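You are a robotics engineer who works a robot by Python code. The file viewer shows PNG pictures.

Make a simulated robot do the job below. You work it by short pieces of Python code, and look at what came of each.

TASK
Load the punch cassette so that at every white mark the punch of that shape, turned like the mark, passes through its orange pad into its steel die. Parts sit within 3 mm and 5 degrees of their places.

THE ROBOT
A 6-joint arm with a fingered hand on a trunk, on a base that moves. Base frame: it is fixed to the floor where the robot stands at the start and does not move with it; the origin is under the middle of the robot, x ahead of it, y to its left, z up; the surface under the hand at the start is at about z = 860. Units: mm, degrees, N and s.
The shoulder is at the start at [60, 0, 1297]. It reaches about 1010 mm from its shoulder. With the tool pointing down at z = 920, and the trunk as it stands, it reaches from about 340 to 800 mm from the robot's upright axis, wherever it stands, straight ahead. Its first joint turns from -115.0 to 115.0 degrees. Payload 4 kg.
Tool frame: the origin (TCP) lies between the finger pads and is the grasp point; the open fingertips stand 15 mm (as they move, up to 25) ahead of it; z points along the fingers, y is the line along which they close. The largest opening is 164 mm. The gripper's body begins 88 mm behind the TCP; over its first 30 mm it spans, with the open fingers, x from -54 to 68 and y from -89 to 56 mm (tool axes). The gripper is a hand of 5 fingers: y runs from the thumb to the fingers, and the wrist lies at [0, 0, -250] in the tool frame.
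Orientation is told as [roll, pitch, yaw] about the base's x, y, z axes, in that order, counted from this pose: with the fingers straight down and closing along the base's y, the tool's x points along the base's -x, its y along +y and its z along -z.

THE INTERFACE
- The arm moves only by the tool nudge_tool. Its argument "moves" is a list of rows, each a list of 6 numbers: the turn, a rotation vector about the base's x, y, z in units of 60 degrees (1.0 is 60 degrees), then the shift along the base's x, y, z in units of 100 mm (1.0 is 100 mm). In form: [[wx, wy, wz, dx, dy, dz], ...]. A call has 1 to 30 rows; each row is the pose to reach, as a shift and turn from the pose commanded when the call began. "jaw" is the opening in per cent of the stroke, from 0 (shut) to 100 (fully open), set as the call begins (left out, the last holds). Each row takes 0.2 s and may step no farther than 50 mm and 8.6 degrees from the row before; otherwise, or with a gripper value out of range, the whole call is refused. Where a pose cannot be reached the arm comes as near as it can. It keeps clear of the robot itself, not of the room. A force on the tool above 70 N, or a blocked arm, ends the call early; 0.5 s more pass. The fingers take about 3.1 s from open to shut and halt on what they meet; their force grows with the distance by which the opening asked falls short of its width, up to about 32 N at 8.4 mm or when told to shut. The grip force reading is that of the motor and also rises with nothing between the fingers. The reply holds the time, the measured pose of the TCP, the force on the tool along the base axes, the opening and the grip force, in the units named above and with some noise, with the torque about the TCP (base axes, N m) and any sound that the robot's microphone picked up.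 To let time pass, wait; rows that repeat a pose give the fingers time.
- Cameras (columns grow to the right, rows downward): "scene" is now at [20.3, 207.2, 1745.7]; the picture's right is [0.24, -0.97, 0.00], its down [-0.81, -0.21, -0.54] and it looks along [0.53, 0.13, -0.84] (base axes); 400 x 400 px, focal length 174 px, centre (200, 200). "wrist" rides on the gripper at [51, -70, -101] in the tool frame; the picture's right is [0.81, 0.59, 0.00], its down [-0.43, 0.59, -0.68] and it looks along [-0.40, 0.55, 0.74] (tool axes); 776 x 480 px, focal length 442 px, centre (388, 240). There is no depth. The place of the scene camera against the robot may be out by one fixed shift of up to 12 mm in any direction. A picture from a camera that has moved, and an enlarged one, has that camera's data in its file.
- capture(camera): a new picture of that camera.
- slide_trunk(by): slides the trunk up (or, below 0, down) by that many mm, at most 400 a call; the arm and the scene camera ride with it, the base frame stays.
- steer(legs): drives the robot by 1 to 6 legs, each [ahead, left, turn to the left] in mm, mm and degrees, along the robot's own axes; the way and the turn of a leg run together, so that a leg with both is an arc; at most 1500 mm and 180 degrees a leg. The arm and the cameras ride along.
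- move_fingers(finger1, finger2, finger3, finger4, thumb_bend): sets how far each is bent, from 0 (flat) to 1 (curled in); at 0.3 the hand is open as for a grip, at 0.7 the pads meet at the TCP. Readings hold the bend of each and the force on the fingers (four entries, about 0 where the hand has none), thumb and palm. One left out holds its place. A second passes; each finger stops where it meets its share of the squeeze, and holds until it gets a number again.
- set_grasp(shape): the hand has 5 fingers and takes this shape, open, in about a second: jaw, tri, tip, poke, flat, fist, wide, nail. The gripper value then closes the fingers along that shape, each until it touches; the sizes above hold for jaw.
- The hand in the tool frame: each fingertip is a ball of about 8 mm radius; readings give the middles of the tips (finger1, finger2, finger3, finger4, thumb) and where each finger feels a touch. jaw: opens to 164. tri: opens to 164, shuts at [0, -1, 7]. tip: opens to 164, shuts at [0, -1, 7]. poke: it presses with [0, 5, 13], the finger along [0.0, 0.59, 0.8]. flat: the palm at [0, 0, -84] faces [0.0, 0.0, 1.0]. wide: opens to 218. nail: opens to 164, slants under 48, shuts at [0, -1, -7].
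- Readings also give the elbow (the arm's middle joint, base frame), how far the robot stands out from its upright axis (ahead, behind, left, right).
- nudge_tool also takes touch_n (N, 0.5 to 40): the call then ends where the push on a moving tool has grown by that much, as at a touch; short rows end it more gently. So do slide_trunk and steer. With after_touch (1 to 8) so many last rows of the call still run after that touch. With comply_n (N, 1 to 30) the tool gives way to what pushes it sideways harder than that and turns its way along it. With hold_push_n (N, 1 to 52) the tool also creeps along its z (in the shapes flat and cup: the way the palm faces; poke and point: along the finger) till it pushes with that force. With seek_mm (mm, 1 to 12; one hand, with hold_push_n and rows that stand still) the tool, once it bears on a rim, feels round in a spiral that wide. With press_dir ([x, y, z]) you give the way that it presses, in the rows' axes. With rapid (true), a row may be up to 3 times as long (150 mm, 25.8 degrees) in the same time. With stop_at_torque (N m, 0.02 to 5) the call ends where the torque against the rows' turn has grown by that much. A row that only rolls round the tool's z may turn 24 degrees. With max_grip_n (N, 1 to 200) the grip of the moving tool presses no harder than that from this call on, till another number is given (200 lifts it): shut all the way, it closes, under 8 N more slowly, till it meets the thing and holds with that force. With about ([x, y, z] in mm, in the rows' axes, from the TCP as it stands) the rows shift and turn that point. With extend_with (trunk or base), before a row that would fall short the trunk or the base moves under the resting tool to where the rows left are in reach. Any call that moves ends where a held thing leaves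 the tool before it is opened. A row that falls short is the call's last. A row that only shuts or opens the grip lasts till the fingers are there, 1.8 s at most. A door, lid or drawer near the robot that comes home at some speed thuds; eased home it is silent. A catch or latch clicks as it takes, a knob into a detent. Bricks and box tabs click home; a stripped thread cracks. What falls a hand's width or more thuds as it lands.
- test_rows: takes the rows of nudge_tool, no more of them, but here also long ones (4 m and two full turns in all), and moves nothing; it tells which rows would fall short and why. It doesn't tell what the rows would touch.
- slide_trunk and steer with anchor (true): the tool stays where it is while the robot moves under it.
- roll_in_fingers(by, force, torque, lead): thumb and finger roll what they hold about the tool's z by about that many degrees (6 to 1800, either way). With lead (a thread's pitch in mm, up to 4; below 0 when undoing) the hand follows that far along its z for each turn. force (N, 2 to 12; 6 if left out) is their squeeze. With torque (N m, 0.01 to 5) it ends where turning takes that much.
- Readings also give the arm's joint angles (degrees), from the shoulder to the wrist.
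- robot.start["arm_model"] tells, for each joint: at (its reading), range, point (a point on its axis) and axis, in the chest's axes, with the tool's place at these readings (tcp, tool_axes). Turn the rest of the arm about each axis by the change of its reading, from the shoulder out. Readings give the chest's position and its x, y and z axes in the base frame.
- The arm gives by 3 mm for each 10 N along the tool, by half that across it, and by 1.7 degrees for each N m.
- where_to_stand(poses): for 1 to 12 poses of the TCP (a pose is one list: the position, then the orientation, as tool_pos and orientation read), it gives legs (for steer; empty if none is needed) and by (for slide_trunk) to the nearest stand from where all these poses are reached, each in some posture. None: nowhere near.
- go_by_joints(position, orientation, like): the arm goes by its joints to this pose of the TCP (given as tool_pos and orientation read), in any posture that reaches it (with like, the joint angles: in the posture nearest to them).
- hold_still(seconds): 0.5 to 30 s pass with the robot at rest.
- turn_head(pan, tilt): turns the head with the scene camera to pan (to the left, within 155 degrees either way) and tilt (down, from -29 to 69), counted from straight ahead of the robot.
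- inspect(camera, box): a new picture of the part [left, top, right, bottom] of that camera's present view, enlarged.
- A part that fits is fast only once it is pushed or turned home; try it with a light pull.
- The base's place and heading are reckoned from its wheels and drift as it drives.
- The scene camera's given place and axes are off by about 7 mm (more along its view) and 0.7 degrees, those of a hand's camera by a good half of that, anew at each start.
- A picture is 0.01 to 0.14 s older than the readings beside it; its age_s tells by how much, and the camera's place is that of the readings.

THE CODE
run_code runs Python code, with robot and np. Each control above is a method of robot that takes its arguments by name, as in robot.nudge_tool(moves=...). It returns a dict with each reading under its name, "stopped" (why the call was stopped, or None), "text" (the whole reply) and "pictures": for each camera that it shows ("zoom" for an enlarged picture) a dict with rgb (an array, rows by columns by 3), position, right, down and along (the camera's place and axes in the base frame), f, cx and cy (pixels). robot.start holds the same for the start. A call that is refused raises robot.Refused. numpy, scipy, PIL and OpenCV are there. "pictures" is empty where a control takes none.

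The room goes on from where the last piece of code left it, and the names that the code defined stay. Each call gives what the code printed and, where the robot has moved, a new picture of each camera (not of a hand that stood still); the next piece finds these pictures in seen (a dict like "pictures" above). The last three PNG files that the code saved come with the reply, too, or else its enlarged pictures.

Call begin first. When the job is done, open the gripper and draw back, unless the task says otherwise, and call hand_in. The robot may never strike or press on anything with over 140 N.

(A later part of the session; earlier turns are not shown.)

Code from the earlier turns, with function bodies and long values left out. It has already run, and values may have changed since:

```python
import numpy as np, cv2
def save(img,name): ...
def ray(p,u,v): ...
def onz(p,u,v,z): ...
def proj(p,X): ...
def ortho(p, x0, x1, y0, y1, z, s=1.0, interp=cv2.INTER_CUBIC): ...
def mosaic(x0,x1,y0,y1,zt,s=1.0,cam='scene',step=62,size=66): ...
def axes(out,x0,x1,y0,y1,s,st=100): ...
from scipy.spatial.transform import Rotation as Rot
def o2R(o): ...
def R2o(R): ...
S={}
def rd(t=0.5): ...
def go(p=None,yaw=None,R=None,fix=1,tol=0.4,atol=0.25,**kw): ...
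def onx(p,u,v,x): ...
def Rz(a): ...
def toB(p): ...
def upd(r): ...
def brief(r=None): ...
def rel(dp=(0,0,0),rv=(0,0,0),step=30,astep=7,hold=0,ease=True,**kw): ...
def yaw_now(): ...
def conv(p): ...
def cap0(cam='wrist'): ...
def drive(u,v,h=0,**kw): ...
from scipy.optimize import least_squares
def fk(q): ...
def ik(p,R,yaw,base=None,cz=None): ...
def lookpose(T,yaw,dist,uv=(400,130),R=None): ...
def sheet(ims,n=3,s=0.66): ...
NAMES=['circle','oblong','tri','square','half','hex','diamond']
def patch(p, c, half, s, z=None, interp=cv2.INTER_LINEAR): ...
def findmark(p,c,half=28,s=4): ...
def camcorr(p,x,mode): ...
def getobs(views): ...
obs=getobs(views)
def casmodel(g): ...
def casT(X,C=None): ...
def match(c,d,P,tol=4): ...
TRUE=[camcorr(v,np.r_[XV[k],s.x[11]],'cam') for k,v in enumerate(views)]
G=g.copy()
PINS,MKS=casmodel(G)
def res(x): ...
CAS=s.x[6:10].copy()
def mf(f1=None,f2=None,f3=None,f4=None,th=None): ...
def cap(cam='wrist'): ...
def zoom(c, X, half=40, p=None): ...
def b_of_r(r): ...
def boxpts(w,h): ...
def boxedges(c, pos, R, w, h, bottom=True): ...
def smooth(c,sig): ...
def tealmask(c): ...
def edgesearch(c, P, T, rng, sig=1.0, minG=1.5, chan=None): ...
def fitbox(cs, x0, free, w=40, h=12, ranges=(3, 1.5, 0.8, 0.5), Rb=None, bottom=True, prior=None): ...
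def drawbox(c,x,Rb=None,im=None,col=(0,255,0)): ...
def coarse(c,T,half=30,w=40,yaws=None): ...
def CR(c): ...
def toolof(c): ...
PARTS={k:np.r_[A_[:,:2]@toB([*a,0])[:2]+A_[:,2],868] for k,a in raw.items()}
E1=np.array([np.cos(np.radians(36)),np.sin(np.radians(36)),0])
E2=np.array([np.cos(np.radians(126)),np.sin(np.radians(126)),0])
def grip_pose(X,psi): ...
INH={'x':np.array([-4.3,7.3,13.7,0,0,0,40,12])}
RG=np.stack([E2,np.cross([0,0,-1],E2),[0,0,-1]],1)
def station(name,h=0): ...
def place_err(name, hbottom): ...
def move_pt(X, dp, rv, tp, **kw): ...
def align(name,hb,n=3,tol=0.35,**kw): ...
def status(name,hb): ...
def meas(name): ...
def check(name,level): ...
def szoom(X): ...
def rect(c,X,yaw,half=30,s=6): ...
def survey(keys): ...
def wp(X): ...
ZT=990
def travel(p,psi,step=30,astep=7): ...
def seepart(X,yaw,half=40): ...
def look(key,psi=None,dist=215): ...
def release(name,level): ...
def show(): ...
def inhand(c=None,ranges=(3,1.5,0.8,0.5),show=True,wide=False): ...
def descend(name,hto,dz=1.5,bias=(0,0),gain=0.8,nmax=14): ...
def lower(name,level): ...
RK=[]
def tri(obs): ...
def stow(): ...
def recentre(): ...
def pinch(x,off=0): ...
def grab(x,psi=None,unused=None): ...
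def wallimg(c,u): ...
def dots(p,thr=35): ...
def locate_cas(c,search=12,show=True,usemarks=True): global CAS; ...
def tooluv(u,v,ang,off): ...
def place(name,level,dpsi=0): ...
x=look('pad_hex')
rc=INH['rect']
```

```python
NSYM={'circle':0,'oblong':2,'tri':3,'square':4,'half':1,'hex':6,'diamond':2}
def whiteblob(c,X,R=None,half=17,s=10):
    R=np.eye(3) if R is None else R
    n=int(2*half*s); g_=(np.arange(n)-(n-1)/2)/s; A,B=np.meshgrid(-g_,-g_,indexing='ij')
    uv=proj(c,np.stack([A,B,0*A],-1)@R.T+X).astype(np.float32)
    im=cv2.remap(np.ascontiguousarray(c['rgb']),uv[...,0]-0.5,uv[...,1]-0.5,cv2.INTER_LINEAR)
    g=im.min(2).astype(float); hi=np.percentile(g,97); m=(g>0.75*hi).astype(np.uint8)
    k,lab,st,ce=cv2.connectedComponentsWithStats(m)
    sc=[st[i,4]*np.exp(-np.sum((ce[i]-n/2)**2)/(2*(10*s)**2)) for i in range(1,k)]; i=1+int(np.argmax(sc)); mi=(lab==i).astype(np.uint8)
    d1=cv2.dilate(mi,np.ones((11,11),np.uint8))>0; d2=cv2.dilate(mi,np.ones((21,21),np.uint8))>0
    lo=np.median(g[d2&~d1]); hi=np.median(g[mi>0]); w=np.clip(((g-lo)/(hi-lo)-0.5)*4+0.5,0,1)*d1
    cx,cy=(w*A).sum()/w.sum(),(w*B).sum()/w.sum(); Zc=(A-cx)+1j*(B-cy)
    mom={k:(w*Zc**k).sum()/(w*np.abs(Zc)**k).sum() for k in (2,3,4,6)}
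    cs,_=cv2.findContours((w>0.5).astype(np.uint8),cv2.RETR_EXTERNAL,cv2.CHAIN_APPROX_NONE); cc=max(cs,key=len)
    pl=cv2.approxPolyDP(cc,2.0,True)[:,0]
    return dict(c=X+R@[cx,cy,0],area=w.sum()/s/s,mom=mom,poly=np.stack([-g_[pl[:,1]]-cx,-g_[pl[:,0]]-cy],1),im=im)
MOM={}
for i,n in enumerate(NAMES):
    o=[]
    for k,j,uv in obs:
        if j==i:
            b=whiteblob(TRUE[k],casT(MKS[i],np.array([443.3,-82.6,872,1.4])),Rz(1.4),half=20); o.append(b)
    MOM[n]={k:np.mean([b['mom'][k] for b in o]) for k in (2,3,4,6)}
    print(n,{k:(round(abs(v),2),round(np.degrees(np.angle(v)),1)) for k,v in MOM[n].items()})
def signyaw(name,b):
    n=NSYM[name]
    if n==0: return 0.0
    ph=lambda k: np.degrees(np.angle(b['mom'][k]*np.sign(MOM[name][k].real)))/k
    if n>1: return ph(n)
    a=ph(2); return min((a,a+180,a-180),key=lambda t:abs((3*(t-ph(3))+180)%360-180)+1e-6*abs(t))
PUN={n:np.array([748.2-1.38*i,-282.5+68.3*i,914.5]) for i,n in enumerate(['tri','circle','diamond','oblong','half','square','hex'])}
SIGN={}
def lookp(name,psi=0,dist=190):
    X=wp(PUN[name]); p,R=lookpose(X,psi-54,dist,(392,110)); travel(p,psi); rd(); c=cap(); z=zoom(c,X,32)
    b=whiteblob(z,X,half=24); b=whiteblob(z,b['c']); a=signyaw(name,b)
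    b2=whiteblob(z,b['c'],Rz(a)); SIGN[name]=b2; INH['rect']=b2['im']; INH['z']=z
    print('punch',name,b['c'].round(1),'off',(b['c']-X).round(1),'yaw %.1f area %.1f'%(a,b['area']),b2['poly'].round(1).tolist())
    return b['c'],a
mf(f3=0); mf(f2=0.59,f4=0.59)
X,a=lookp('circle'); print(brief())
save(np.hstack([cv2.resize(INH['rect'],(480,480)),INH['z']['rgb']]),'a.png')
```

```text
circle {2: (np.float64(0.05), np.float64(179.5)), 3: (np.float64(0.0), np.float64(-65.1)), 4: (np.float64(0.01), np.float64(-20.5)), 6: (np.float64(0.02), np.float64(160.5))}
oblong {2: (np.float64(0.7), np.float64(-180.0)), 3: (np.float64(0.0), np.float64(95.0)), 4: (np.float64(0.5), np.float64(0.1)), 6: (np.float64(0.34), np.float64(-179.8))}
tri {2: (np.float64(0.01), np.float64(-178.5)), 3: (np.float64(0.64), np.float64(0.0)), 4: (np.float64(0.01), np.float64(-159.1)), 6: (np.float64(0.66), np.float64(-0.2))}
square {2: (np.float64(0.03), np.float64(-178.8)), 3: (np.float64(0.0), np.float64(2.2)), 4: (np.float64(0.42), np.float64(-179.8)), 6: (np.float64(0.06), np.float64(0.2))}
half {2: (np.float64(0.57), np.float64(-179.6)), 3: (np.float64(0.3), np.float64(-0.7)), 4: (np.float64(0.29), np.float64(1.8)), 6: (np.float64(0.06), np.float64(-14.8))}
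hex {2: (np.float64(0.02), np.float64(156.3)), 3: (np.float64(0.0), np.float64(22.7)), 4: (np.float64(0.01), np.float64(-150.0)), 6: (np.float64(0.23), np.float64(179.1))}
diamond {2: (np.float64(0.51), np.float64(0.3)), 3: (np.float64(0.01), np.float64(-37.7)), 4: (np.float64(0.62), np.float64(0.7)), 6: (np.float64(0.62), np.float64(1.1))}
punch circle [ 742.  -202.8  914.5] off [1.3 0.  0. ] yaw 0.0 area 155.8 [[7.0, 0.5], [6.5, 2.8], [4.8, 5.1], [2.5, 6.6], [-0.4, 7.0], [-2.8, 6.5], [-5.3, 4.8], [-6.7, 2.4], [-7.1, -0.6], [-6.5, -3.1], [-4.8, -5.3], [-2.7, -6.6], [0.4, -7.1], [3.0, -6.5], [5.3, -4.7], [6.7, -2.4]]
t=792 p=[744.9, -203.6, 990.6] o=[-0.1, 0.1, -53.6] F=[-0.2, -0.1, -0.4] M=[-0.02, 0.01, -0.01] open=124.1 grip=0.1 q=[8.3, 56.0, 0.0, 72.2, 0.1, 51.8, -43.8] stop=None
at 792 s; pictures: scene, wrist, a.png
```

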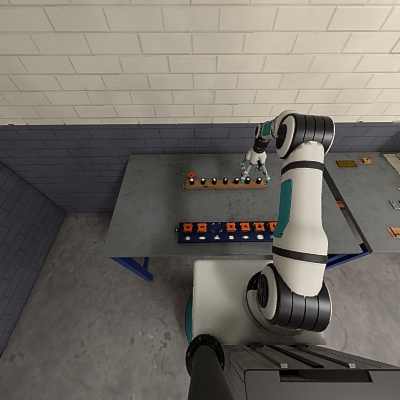

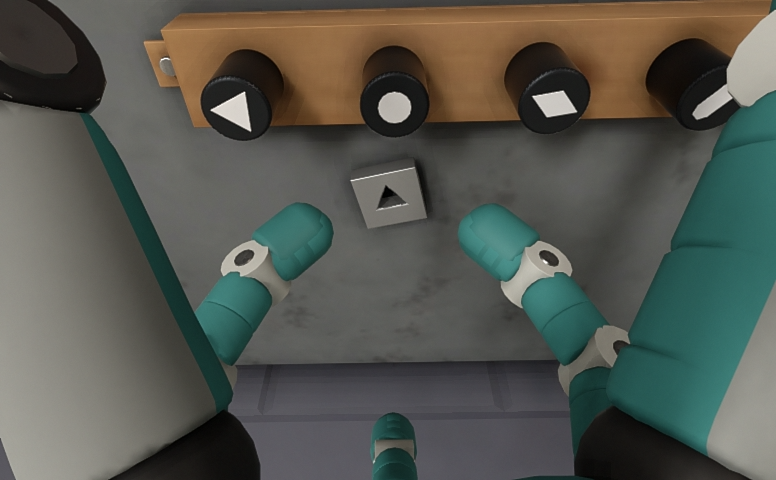

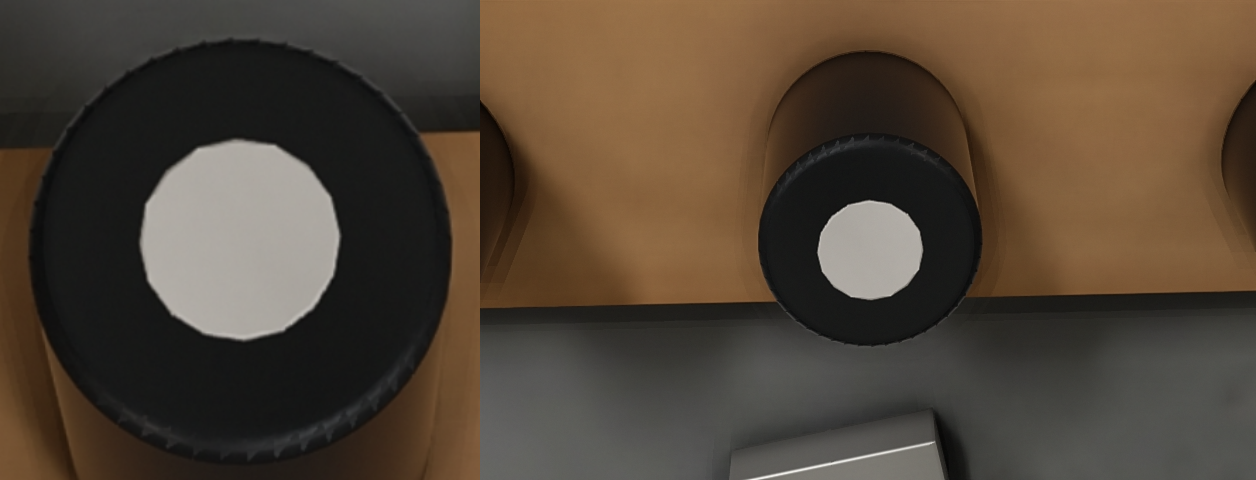

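```python
PD={'R':15.0,'H':32.0,'rr':1.2,'top':0.4,'L':22.0}
def polypts(P,z,wt,sp=0.8,edge=0.3):
    L=[];T=[]
    for i in range(len(P)):
        A=np.r_[P[i],z];B=np.r_[P[(i+1)%len(P)],z]; ln=np.linalg.norm(B-A)
        if ln<1: continue
        f=np.linspace(edge/ln+0.08,1-edge/ln-0.08,max(2,int(ln/sp))); L+=list(A+(B-A)*f[:,None]); T+=[(B-A)/ln]*len(f)
    return L,T,[wt]*len(L)
def punchmodel(name,cam,shank=False):
    R_,H,rr,top=PD['R'],PD['H'],PD['rr'],PD['top']
    L,T,Wt=polypts(SIGN[name]['poly'],0,1.0); K=[0]*len(L)
    a0=np.arctan2(cam[1],cam[0]); half=np.arccos(R_/np.hypot(cam[0],cam[1]))
    def arc(phis,zc,up,k):
        for ph in phis:
            e=np.array([np.cos(ph),np.sin(ph),0]); C=e*(R_-rr)+[0,0,zc]; d=cam-C
            n=e*d[2]-np.array([0,0,1])*(d@e); n/=np.linalg.norm(n)
            L.append(C+rr*n); T.append(np.array([-e[1],e[0],0])); Wt.append(0.7); K.append(k)
    arc(a0+np.linspace(half+0.1,2*np.pi-half-0.1,36),-top-rr,1,1)
    arc(a0+np.linspace(-half+0.1,half-0.1,30),-top-H+rr,0,2)
    for s_ in (-1,1):
        e=np.array([np.cos(a0+s_*half),np.sin(a0+s_*half),0])
        for z in np.linspace(-4,-H+2,14): L.append(e*R_+[0,0,z]); T.append(np.array([0,0,1.])); Wt.append(0.5); K.append(3)
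    return np.array(L),np.array(T),np.array(Wt),np.array(K)
def fitpunch(c,name,x0,free,Rb=None,ranges=(2.5,1.2,0.7,0.45),prior=None,shank=False):
    x=np.array(x0,float); xi=x.copy(); free=list(free); Rb=np.eye(3) if Rb is None else Rb
    if NSYM[name]==0 and 5 in free: free.remove(5)
    def pose(x): return x[:3],Rb@Rot.from_euler('xyz',x[3:6],degrees=True).as_matrix()
    for rng in ranges:
        pos,R=pose(x); L,T,Wt,K=punchmodel(name,R.T@(c['position']-pos),shank)
        Q,n,ok,sc=edgesearch(c,L@R.T+pos,T@R.T,rng,minG=1.0)
        def res(y):
            z=x.copy(); z[free]=y; pos,R=pose(z)
            o=((proj(c,L[ok]@R.T+pos)-Q[ok])*n[ok]).sum(1)*Wt[ok]/sc
            return o if prior is None else np.r_[o,(z-xi)*np.array(prior)]
        s=least_squares(res,x[free],loss='cauchy',f_scale=max(0.1,rng/5)); x[free]=s.x
    e=np.full(len(L),9.); e[ok]=s.fun[:ok.sum()]/Wt[ok]
    qs=[float(np.mean(np.abs(e[K==k])<0.3)) for k in np.unique(K)]
    pos,R=pose(x); im=c['rgb'].copy()
    for w,g_ in zip(proj(c,L@R.T+pos),np.abs(e)<0.3): cv2.circle(im,(int((w[0]-.5)*16),int((w[1]-.5)*16)),16,(0,255,0) if g_ else (255,0,0),-1,cv2.LINE_AA,4)
    INH['im']=im; INH['res']=[round(float(np.median(e[(K==k)&ok])),2) if np.any((K==k)&ok) else None for k in np.unique(K)]
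    return x,np.round(qs,2)
x,qs=fitpunch(INH['z'],'circle',[*X,0,0,0],[0,1]); print(x.round(2),qs,INH['res'])
x,qs=fitpunch(INH['z'],'circle',x,[0,1,2,3,4]); print(x.round(2),qs,INH['res'])
save(cv2.resize(INH['im'],None,fx=1.5,fy=1.5),'a.png')
```

```text
[ 741.91 -202.81  914.5     0.      0.      0.  ] [1.   1.   0.5  0.89] [-0.04, 0.03, -0.3, 0.08]
[ 7.4160e+02 -2.0283e+02  9.1523e+02 -2.7000e-01  6.7000e-01  0.0000e+00] [1.   1.   1.   0.89] [-0.03, 0.03, 0.0, 0.05]
at 792 s; pictures: a.png
```

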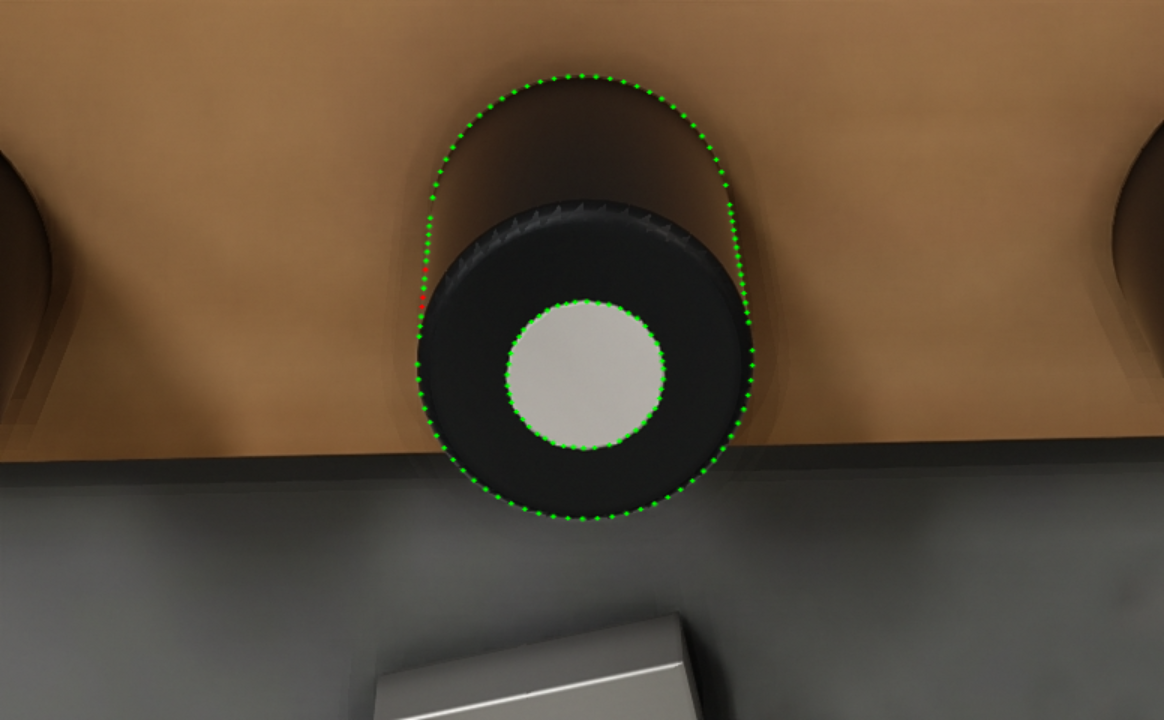

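```python
GQP=E2*6.7+E1*0.8
def seepunch(name,x,free=(0,1,2,5)):
    c=cap(); z=zoom(c,x[:3]-[0,0,10],34); INH['z']=z
    b=whiteblob(z,x[:3]); x=np.array(x,float); x[:2]=b['c'][:2]
    x,qs=fitpunch(z,name,x,free); return x,qs,c
def approachp(name,x,psi,zg=0.5):
    for it,zt in enumerate((28,zg,zg,zg,zg,zg)):
        x,qs,c=seepunch(name,x); tp,tR=toolof(c); L=tR.T@(x[:3]-tp); e=L-GQP
        if qs[0]<0.7 or qs[1]<0.5: raise RuntimeError('lost punch %s'%qs)
        Rt=o2R([0,0,psi-54]); rv=Rot.from_matrix(Rt@tR.T).as_rotvec(degrees=True); d=x[:3]-Rt@(GQP+[0,0,zt])-tp
        if (abs(e@E2)<0.6 and abs(e@E1)<0.9 and abs(L[2]-zg)<1.5) or it==5: break
        r=rel(d,rv,step=10,hold=2,touch_n=5)
        if r['stopped']: raise RuntimeError(r['stopped'])
    print('pre e1 %.2f e2 %.2f z %.2f'%(L@E1,L@E2,L[2]),S['r']['finger forces'],it,qs,INH['res'],x.round(1))
    return x
x=approachp('circle',np.array([*X,0,0,0]),0)
for H in (30,31,32):
    PD['H']=H; xx,qs=fitpunch(INH['z'],'circle',x,[0,1,2,3,4]); print(H,xx.round(2),qs,INH['res'])
save(cv2.resize(INH['im'],None,fx=1.5,fy=1.5),'a.png')
```

```text
pre e1 1.45 e2 6.50 z -0.21 [0.1, 0.1, 0.0, 0.0, 0.0, 0.1] 3 [1.   0.86 0.97 0.86] [0.04, 0.21, -0.11, -0.0] [ 739.3 -202.7  915.6    0.     0.     0. ]
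30 [ 7.3877e+02 -2.0266e+02  9.1615e+02 -2.7000e-01  2.0500e+00  0.0000e+00] [1.   0.97 0.63 0.89] [-0.04, 0.11, -0.21, -0.06]
31 [ 7.3920e+02 -2.0264e+02  9.1570e+02 -2.0000e-01  1.5400e+00  0.0000e+00] [1.   1.   0.97 0.89] [-0.03, 0.1, -0.05, 0.03]
32 [ 7.3975e+02 -2.0262e+02  9.1514e+02 -1.7000e-01  8.3000e-01  0.0000e+00] [1.   1.   1.   0.82] [-0.03, 0.06, -0.01, 0.03]
at 797 s; pictures: scene, wrist, a.png
```

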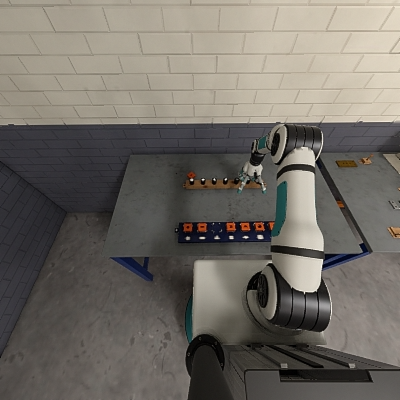

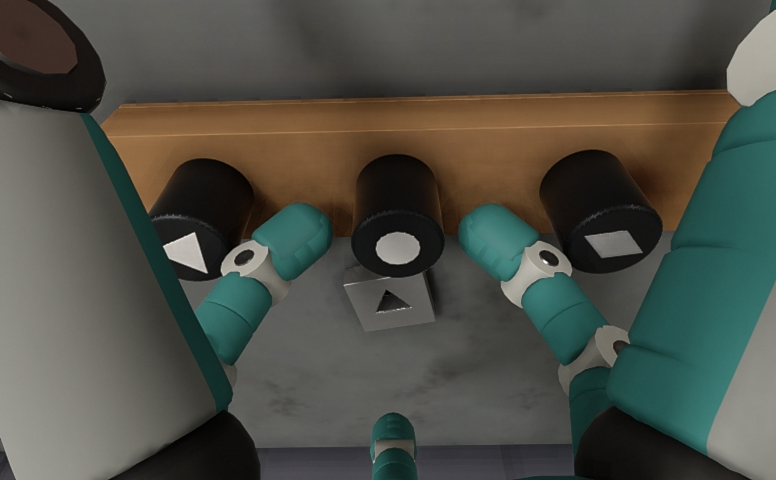

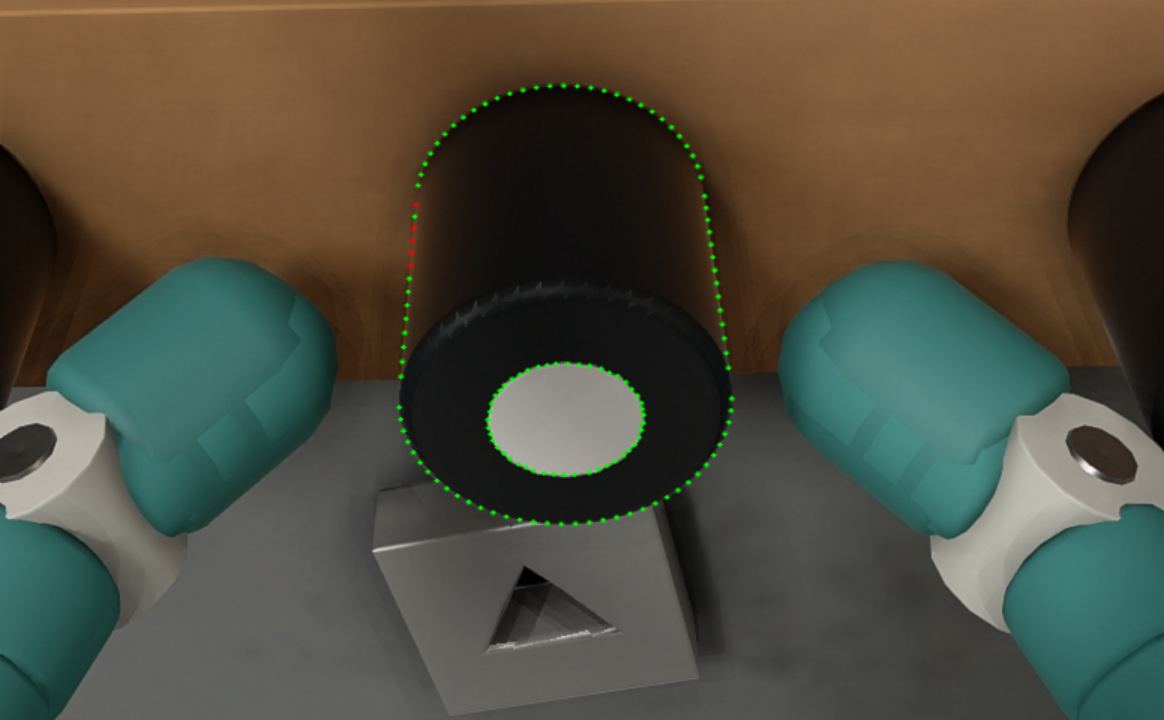

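```python
for top in (0.1,0.4,0.8):
  for H in (32,32.5,33,33.5):
    PD['H']=H; PD['top']=top; xx,qs=fitpunch(INH['z'],'circle',x,[0,1,2,3,4]); r1=INH['res']
    x2,qs=fitpunch(RK[0][1],'circle',[746.7,-214.2,914.5,0,0,0],[0,1,2,3,4]); x3,qs=fitpunch(RK[1][1],'circle',[746.7,-214.2,914.5,0,0,0],[0,1,2,3,4],Rb=Rz(-70)); print(top,H,xx[2:5].round(2),r1,x2[2:5].round(2),x3[2:5].round(2))
r=mf(f2=0.70,f4=0.70); r=rd(0.6); print(r['bend'],r['finger forces'],S['F'],r['fingertips'],r.get('touch'))
```

```text
0.1 32 [ 9.1472e+02 -1.9000e-01  1.4300e+00] [-0.04, 0.07, 0.0, 0.04] [ 9.1393e+02 -4.1000e-01  9.6000e-01] [ 9.147e+02 -1.000e-01  9.300e-01]
0.1 32.5 [ 9.144e+02 -1.500e-01  1.050e+00] [-0.05, 0.09, 0.01, 0.1] [ 9.1366e+02 -3.4000e-01  6.1000e-01] [ 9.1449e+02 -1.4000e-01  6.0000e-01]
0.1 33 [ 9.1416e+02 -6.0000e-02  6.0000e-01] [-0.06, 0.15, 0.02, 0.13] [ 9.1339e+02 -2.5000e-01  3.0000e-01] [ 9.1436e+02 -1.6000e-01  2.9000e-01]
0.1 33.5 [ 9.1441e+02 -0.0000e+00 -1.0000e-01] [-0.05, 0.31, 0.01, 0.14] [ 9.1313e+02 -1.8000e-01 -3.0000e-02] [ 9.1433e+02 -1.8000e-01 -4.0000e-02]
0.4 32 [ 9.1514e+02 -1.7000e-01  8.3000e-01] [-0.03, 0.06, -0.01, 0.03] [ 9.1469e+02 -3.3000e-01  5.8000e-01] [ 9.1531e+02 -1.0000e-01  5.9000e-01]
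0.4 32.5 [ 9.1485e+02 -1.1000e-01  4.5000e-01] [-0.04, 0.09, 0.0, 0.09] [ 9.1439e+02 -2.5000e-01  2.5000e-01] [ 9.1509e+02 -1.5000e-01  2.7000e-01]
0.4 33 [ 9.1459e+02 -3.0000e-02  5.0000e-02] [-0.04, 0.11, 0.02, 0.12] [ 9.1412e+02 -1.8000e-01 -7.0000e-02] [ 9.1488e+02 -1.7000e-01 -3.0000e-02]
0.4 33.5 [ 9.1436e+02  4.0000e-02 -3.9000e-01] [-0.03, 0.16, 0.03, 0.12] [ 9.1389e+02 -1.2000e-01 -3.8000e-01] [ 9.1471e+02 -1.9000e-01 -3.2000e-01]
0.8 32 [ 9.1548e+02 -1.4000e-01  1.3000e-01] [0.01, 0.01, -0.01, 0.02] [ 9.1552e+02 -2.5000e-01  7.0000e-02] [ 9.1607e+02 -1.3000e-01  1.1000e-01]
0.8 32.5 [ 9.1516e+02 -7.0000e-02 -2.4000e-01] [0.01, -0.01, 0.0, 0.08] [ 9.1516e+02 -1.7000e-01 -2.2000e-01] [ 9.1579e+02 -1.6000e-01 -1.8000e-01]
0.8 33 [ 9.1481e+02  3.0000e-02 -5.8000e-01] [-0.0, 0.01, 0.02, 0.12] [ 9.1488e+02 -9.0000e-02 -5.4000e-01] [ 9.1553e+02 -1.9000e-01 -4.5000e-01]
0.8 33.5 [ 9.1446e+02  9.0000e-02 -9.1000e-01] [-0.0, 0.02, 0.04, 0.1] [ 9.1456e+02 -4.0000e-02 -8.2000e-01] [ 9.1531e+02 -2.0000e-01 -7.1000e-01]
[0.0, 0.61, 0.0, 0.61, 0.0] [0.1, 6.4, 0.0, 6.4, 0.1, 0.1] [-0.38561557  0.1558866   4.6       ] [[111.6, -35.7, -11.1], [13.3, 16.8, 13.4], [-68.7, 95.5, -11.8], [-20.2, -7.8, 13.5], [-0.2, -118.8, -13.0]] [None, [8.1, 14.6, 13.4], None, [-15.3, -3.7, 13.3], None]
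at 799 s; pictures: scene, wrist
```

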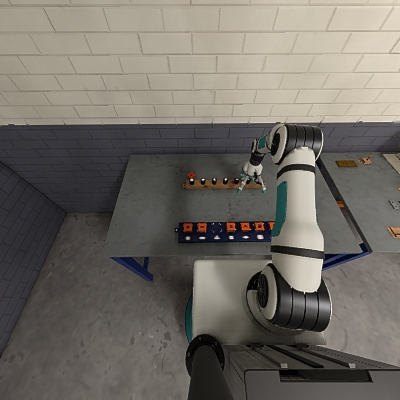

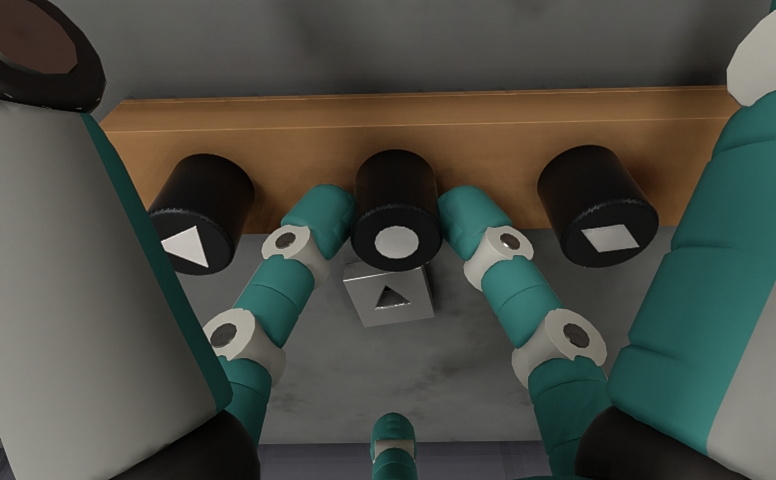

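```python
PD['H']=32; PD['top']=0.8
def inhandp(name,c=None,show=True,shank=False):
    c=cap() if c is None else c
    tp,tR=toolof(c); x0=INH['px'].copy(); x0[:3]=tp+tR@x0[:3]; Rb=tR@RG
    z=zoom(c,x0[:3]-Rb[:,2]*18,36); INH['z']=z
    R=Rb@Rot.from_euler('xyz',x0[3:6],degrees=True).as_matrix()
    b=whiteblob(z,x0[:3],R); x0[:3]=b['c']
    x,qs=fitpunch(z,name,x0,[0,1,2,3,4,5],Rb=Rb,shank=shank,prior=[0,0,0,0.01,0.01,0.01])
    INH['w']=x.copy(); INH['Rw']=Rb@Rot.from_euler('xyz',x[3:6],degrees=True).as_matrix(); INH['qs']=qs; INH['tp']=tp
    x=x.copy(); x[:3]=tR.T@(x[:3]-tp)
    if qs[0]>0.7: INH['px']=x
    if show: print('punch in hand e1 %.2f e2 %.2f z %.2f'%(x[:3]@E1,x[:3]@E2,x[2]),x[3:6].round(1).tolist(),qs,INH['res'],'ff',S['r']['finger forces'],'F',S['F'].round(1))
    return x
INH['px']=np.array([*(GQP+[0,0,1.5]),0,0,0]); inhandp('circle')
r=rel([0,0,12],step=2,ease=False,hold=2); print(r['stopped']); inhandp('circle'); print(S['r']['text'])
save(cv2.resize(INH['im'],None,fx=1.5,fy=1.5),'a.png')
```

```text
punch in hand e1 1.15 e2 6.27 z 2.25 [-0.2, 0.3, 0.0] [1.   1.   0.97 0.36] [0.01, -0.0, -0.0, 0.01] ff [0.1, 6.4, 0.0, 6.4, 0.1, 0.1] F [-0.4  0.2  4.6]
None
punch in hand e1 1.42 e2 7.25 z 3.74 [-0.3, -1.0, 0.0] [1.   0.97 0.97 0.43] [0.01, -0.02, -0.02, 0.02] ff [0.1, 5.1, 0.0, 5.2, 0.0, 0.0] F [-0.  -0.2 -2.4]
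time: 800.7
tool_pos: [732.3, 213.0, 927.9]
orientation: [0.0, 0.0, -22.1]
ft_force: [0.1, -0.1, -1.7]
mean force: [0.09, -0.18, -2.38]
moment: [-0.01, 0.03, -0.01]
opening: 124.1
grasp_force: 5.5
shape: fingers
bend: [0.0, 0.6, 0.0, 0.61, 0.0]
finger forces: [0.1, 5.1, 0.0, 5.2, 0.0, 0.0]
fingertips: [[111.6, -35.7, -11.1], [12.8, 17.8, 13.3], [-68.7, 95.5, -11.8], [-20.0, -7.2, 12.7], [-0.2, -118.8, -13.0]]
touch: [-, [8.2, 14.4, 13.0], -, [-16.2, -2.4, 13.1], -]
joint angles: [8.3, 61.0, 0.0, 73.4, 0.0, 45.5, -43.7]
elbow: [441.2, 79.8, 1430.7]
joints allow a turn about the tool's z of: [210.0, -130.0]
trunk travel left (down, up): [-825.0, 165.0]
robot x, y, heading: [93.0, -86.1, 32.6]
stands out: [829.0, 344.0, 308.0, 308.0]
chest position: [93.0, -84.5, 1296.0]
chest axes: [[0.843, 0.5379, -0.0024], [-0.5379, 0.843, -0.0004], [0.0018, 0.0017, 1.0]]
head pan, tilt: [-0.1, 57.1]
at 801 s; pictures: scene, wrist, a.png
```

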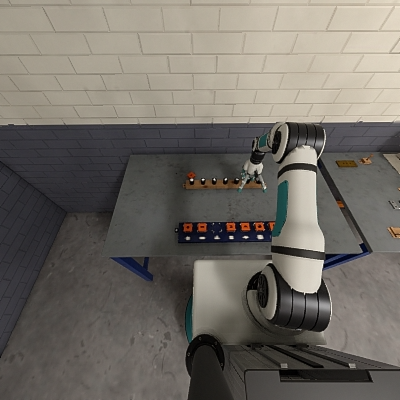

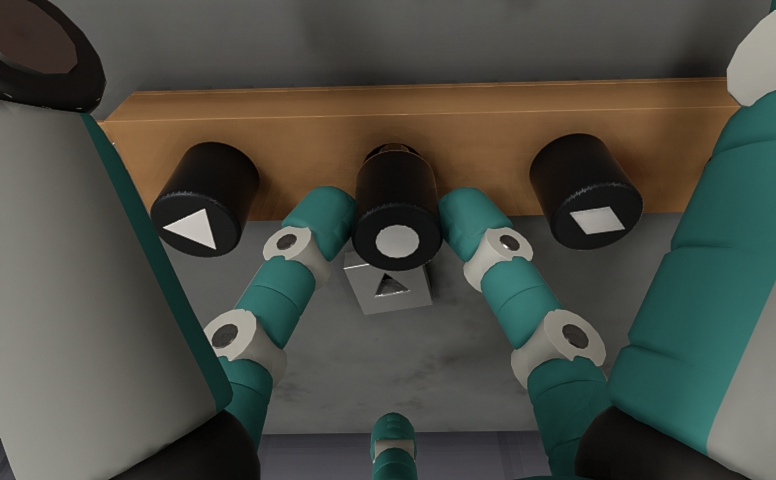

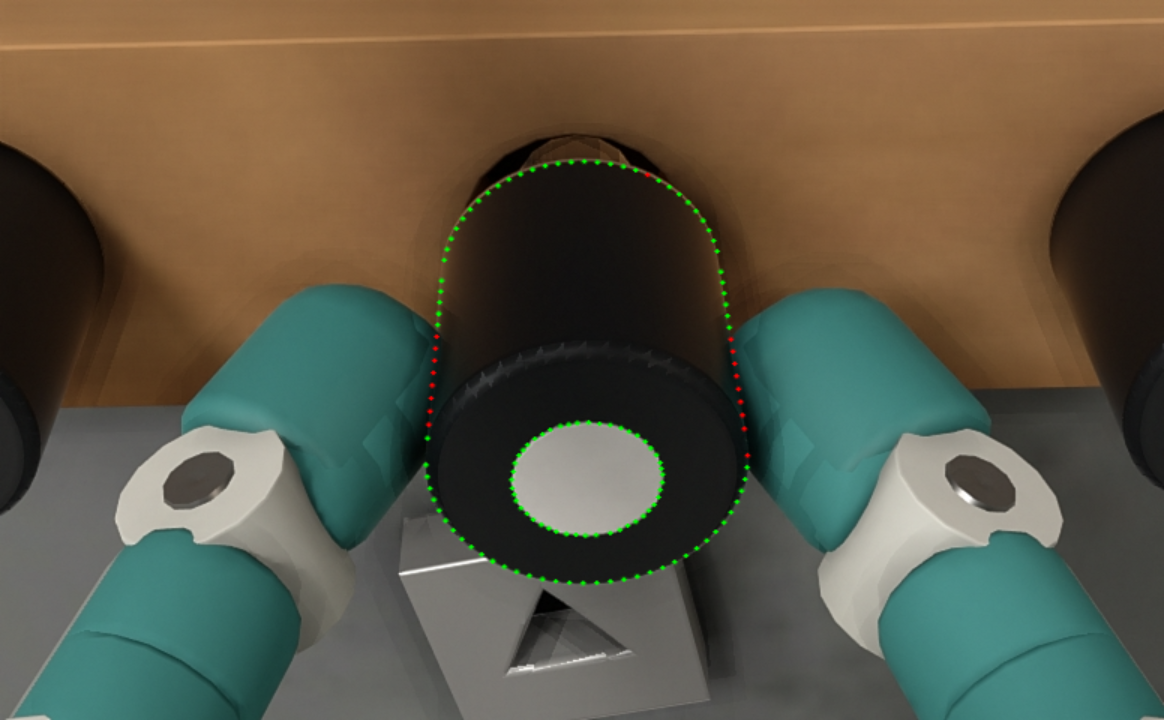

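```python
r=mf(f2=0.82,f4=0.82); r=rd(0.6); inhandp('circle'); print(r['fingertips'][1],r['fingertips'][3],r.get('touch'))
rd(4); inhandp('circle')
r=rel([0,0,30],step=4,hold=2); print(r['stopped']); inhandp('circle')
save(cv2.resize(INH['im'],None,fx=1.5,fy=1.5),'a.png')
```

```text
punch in hand e1 1.03 e2 5.54 z 3.06 [-0.1, 0.5, 0.0] [1.   1.   1.   0.39] [0.01, -0.03, -0.02, 0.03] ff [0.1, 6.6, 0.0, 6.7, 0.0, 0.1] F [ 0.3 -0.1 -2.1]
[13.8, 16.1, 11.7] [-19.2, -9.0, 11.7] [None, [8.5, 12.9, 12.2], None, [-14.8, -5.3, 12.3], None]
punch in hand e1 1.04 e2 5.53 z 3.05 [-0.1, 0.5, 0.0] [1.   1.   1.   0.32] [0.0, -0.02, -0.02, 0.02] ff [0.1, 6.7, 0.1, 6.7, 0.0, 0.0] F [-0.  -0.  -2.2]
None
punch in hand e1 1.05 e2 5.51 z 2.99 [-0.3, 0.6, 0.0] [1.   1.   1.   0.32] [0.01, -0.01, -0.01, 0.07] ff [0.1, 6.7, 0.1, 6.7, 0.0, 0.0] F [-0.6 -0.5 -2.4]
at 809 s; pictures: scene, wrist, a.png
```

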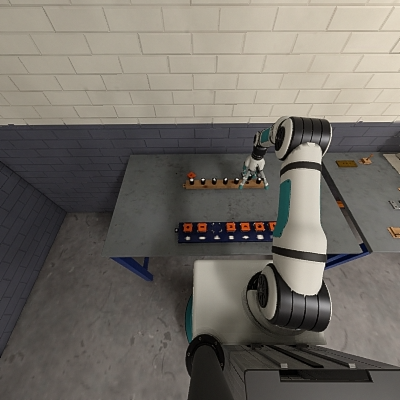

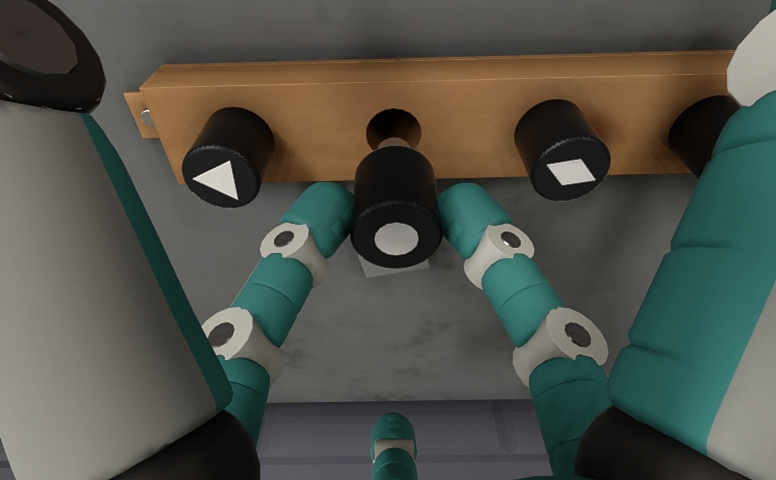

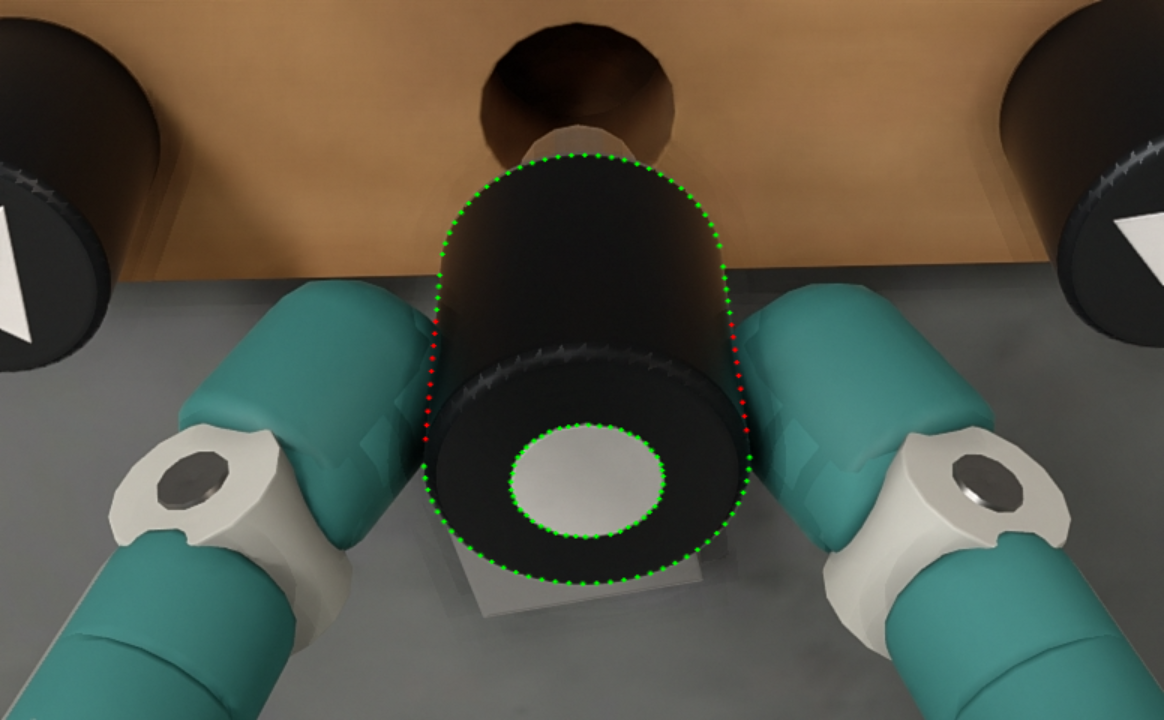

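```python
z=INH['z']; o,d=ray(z,578/1.5,125/1.5); oo=INH['Rw'].T@(o-INH['w'][:3]); dd=INH['Rw'].T@d
for r_ in (7.0,6.5,6.0): print('tip',r_,(oo+dd*(-r_-oo[0])/dd[0]).round(1))
G=G*74.0/G[0]; G[4:]=-49.7; PINS,MKS=casmodel(G); CAS[2]+=1.0
PD['L']=22.0
def tipw(): return INH['w'][:3]-INH['Rw'][:,2]*(PD['top']+PD['H']+PD['L'])
ZT=1010
def hoverp(name,psi):
    R=o2R([0,0,psi-54]); T=station(name,24+22+55)+Rz(psi)@[-20,0,0]; p=T-R@INH['px'][:3]
    travel(p,psi,step=20,astep=5); go(p,yaw=psi-54,fix=0,step=12,hold=3)
    c=cap(); ok=locate_cas(c,18); inhandp(name,c); return ok,c
ok,c=hoverp('circle',CAS[3])
T=station('circle',24); zz=zoom(c,T,45); xb,e,q=fitbox([zz],[*T,0,0,CAS[3]],[0,1,2,5],ranges=(2,1,0.5)); print((xb[:3]-T).round(2),xb[5]-CAS[3],q, 'tip',(tipw()-T).round(1))
save(np.vstack([np.hstack([INH['casim'],INH['im']]),np.hstack([drawbox(zz,xb),zz['rgb']])]),'a.png')
```

```text
tip 7.0 [ -7.   -0.2 -51.7]
tip 6.5 [ -6.5  -0.2 -52.6]
tip 6.0 [ -6.   -0.2 -53.5]
cas [437.84 -75.5  874.3    2.24] n 16 marks 2 rms 0.29 vote 16.5/4.7 
punch in hand e1 1.06 e2 6.19 z 3.19 [-0.3, 1.7, 0.0] [1.   1.   1.   0.46] [0.02, -0.02, -0.02, 0.02] ff [0.0, 6.1, 0.0, 6.1, 0.1, 0.0] F [-0.1  0.2 -1.9]
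[ 0.65 -0.07 -0.21] -0.051362219099630124 0.7534246575342465 tip [-21.2  -0.6  22.6]
at 818 s; pictures: scene, wrist, a.png
```

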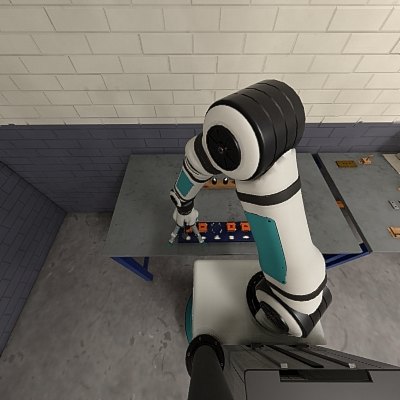

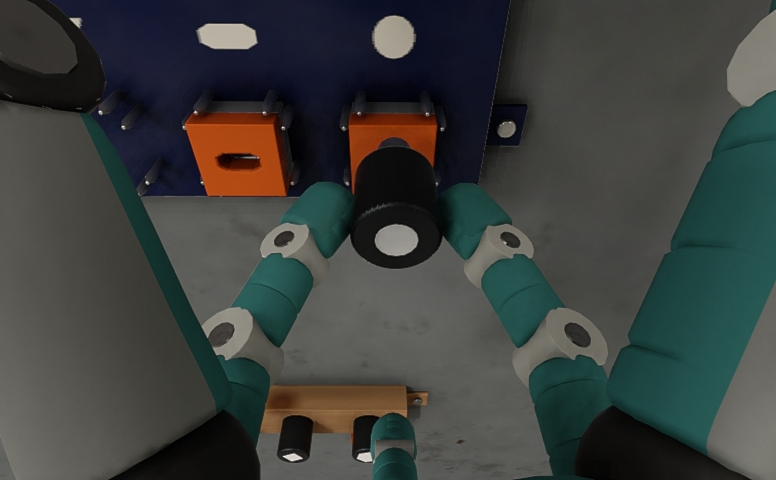

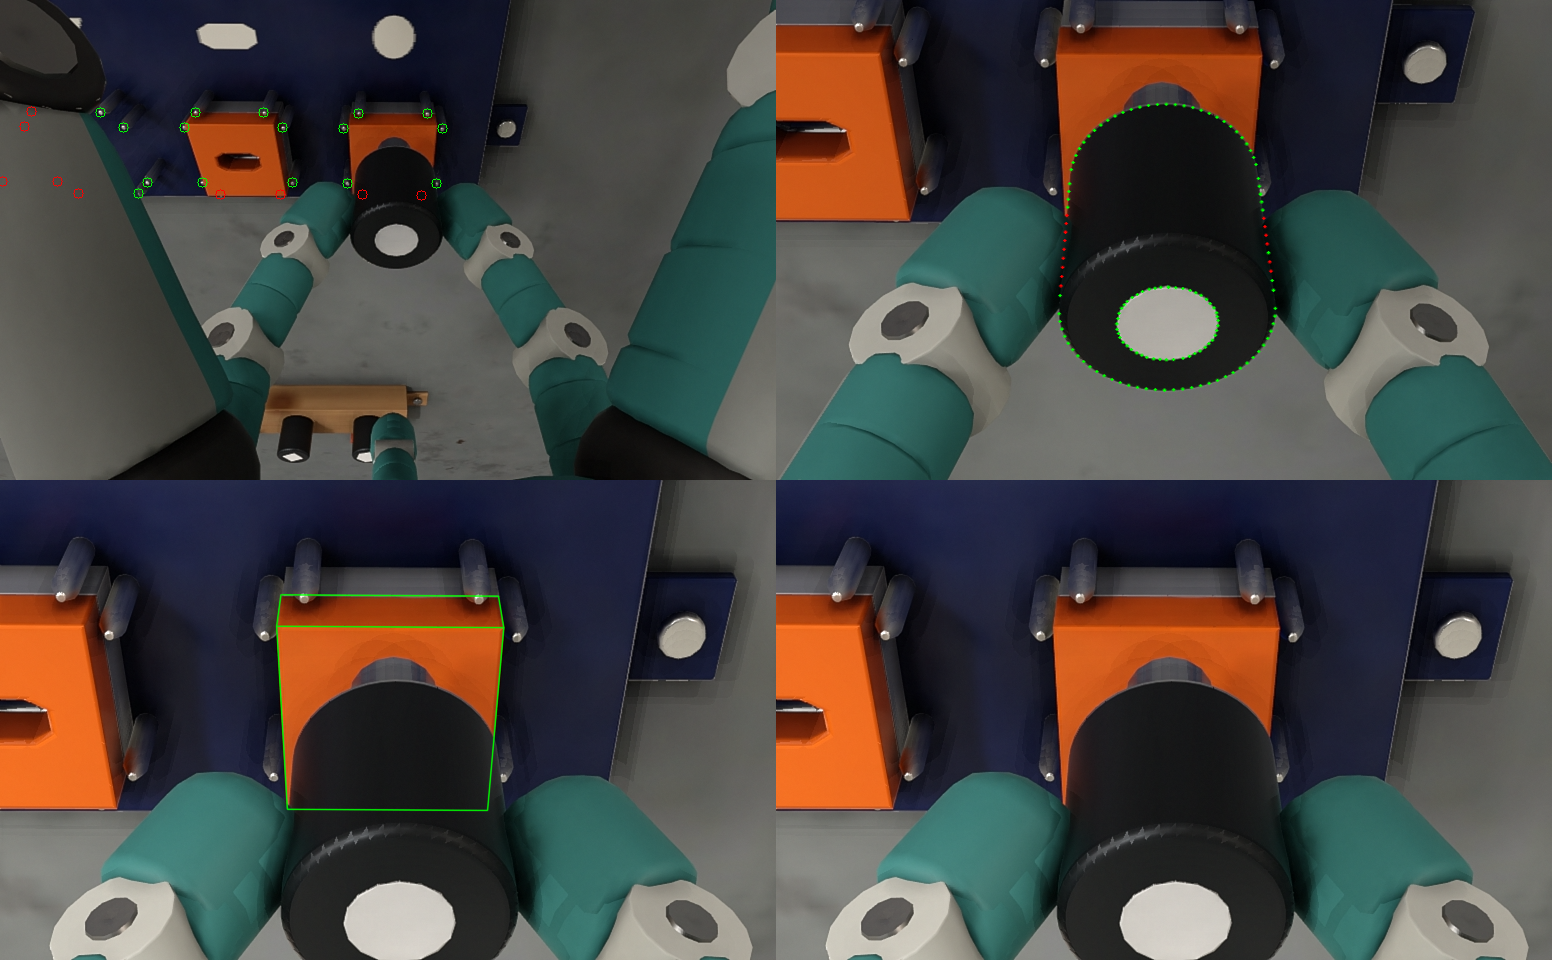

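```python
PD['L']=20.0; HOFF={'circle':(xb[:2]-T[:2])*0.6}; HYAW={'circle':0.0}
def measp(name):
    c=cap(); ok=locate_cas(c,4,show=False); inhandp(name,c,show=False)
    T=station(name,24)+np.r_[HOFF[name],0]; tip=tipw()-T; piv=INH['w'][:3]-INH['Rw'][:,2]*11-T
    Rw=INH['Rw']; ax=np.cross(Rw[:,2],[0,0,1]); rv=np.degrees(ax)
    if NSYM[name]:
        per=360/NSYM[name]; ya=np.degrees(np.arctan2(Rw[1,0],Rw[0,0])); rv[2]=(CAS[3]+HYAW[name]-ya+per/2)%per-per/2
    print('  tip',tip.round(2).tolist(),'piv',piv[:2].round(2).tolist(),'rv',rv.round(1).tolist(),'z %.1f'%INH['px'][2],'F',S['F'].round(1).tolist(),INH['qs'],'' if ok else 'BADCAS')
    return tip,piv,rv,T,ok and INH['qs'][0]>0.7 and INH['qs'][2]>0.4
def insert(name,hto,nmax=26):
    for i in range(nmax):
        tip,piv,rv,T,ok=measp(name); h=tip[2]; tilt=np.hypot(rv[0],rv[1])
        if not ok: return 'lost'
        if h<hto+0.5: return 'ok'
        if S['F'][2]>2.5: return 'force'
        if tilt>7: return 'tilt'
        if h>0.7:
            e=-tip[:2]; X=T+tip; rvc=np.where(np.abs(rv)>[0.6,0.6,0.5],rv*0.9,0)
            good=np.abs(e).max()<0.55 and tilt<1.2 and abs(rv[2])<1.0
            st=h-3.5 if h>5 else (2.0 if good else (h-1.8 if h>2.8 else 0))
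            g_=1.0 if h>5 else 0.8
        else:
            e=-piv[:2]; X=T+piv; rvc=np.array([0,0,rv[2]*0.7 if abs(rv[2])>1.0 else 0]); g_=0.8
            st=min(2.5 if h>-4 else 3.5,h-hto) if np.abs(e).max()<1.0 else 0.5
        r=move_pt(X,np.r_[e*g_,-st],rvc,INH['tp'],hold=2,step=8,astep=3)
        if r['stopped']: return r['stopped']
    return 'n'
print(insert('circle',-4)); show()
```

```text
tip [-21.55, -0.55, 24.52] piv [-20.3, -0.31] rv [0.3, -1.7, 0.0] z 3.2 F [-0.1, 0.2, -1.9] [1.   1.   1.   0.43] 
  tip [-1.13, 0.07, 3.06] piv [-0.78, 0.11] rv [0.1, -0.5, 0.0] z 3.2 F [0.1, 0.5, -2.1] [1.   1.   1.   0.36] 
  tip [-0.24, 0.02, 2.48] piv [0.06, 0.03] rv [0.0, -0.4, 0.0] z 3.3 F [0.3, 0.1, -2.1] [1.   1.   1.   0.39] 
  tip [-0.04, -1.01, -0.43] piv [0.27, -0.91] rv [0.1, -0.4, 0.0] z 3.3 F [-0.4, 0.5, -2.2] [1.   1.   1.   0.39] 
  tip [0.57, 0.64, -2.83] piv [0.78, 0.73] rv [0.1, -0.3, 0.0] z 3.3 F [0.2, 0.0, -1.9] [1.   1.   1.   0.39] 
  tip [0.53, 0.53, -3.64] piv [0.67, 0.53] rv [-0.0, -0.2, 0.0] z 3.3 F [-0.3, 0.3, -1.9] [1.   1.   1.   0.39] 
ok
at 822 s; pictures: scene, wrist, a.png
```

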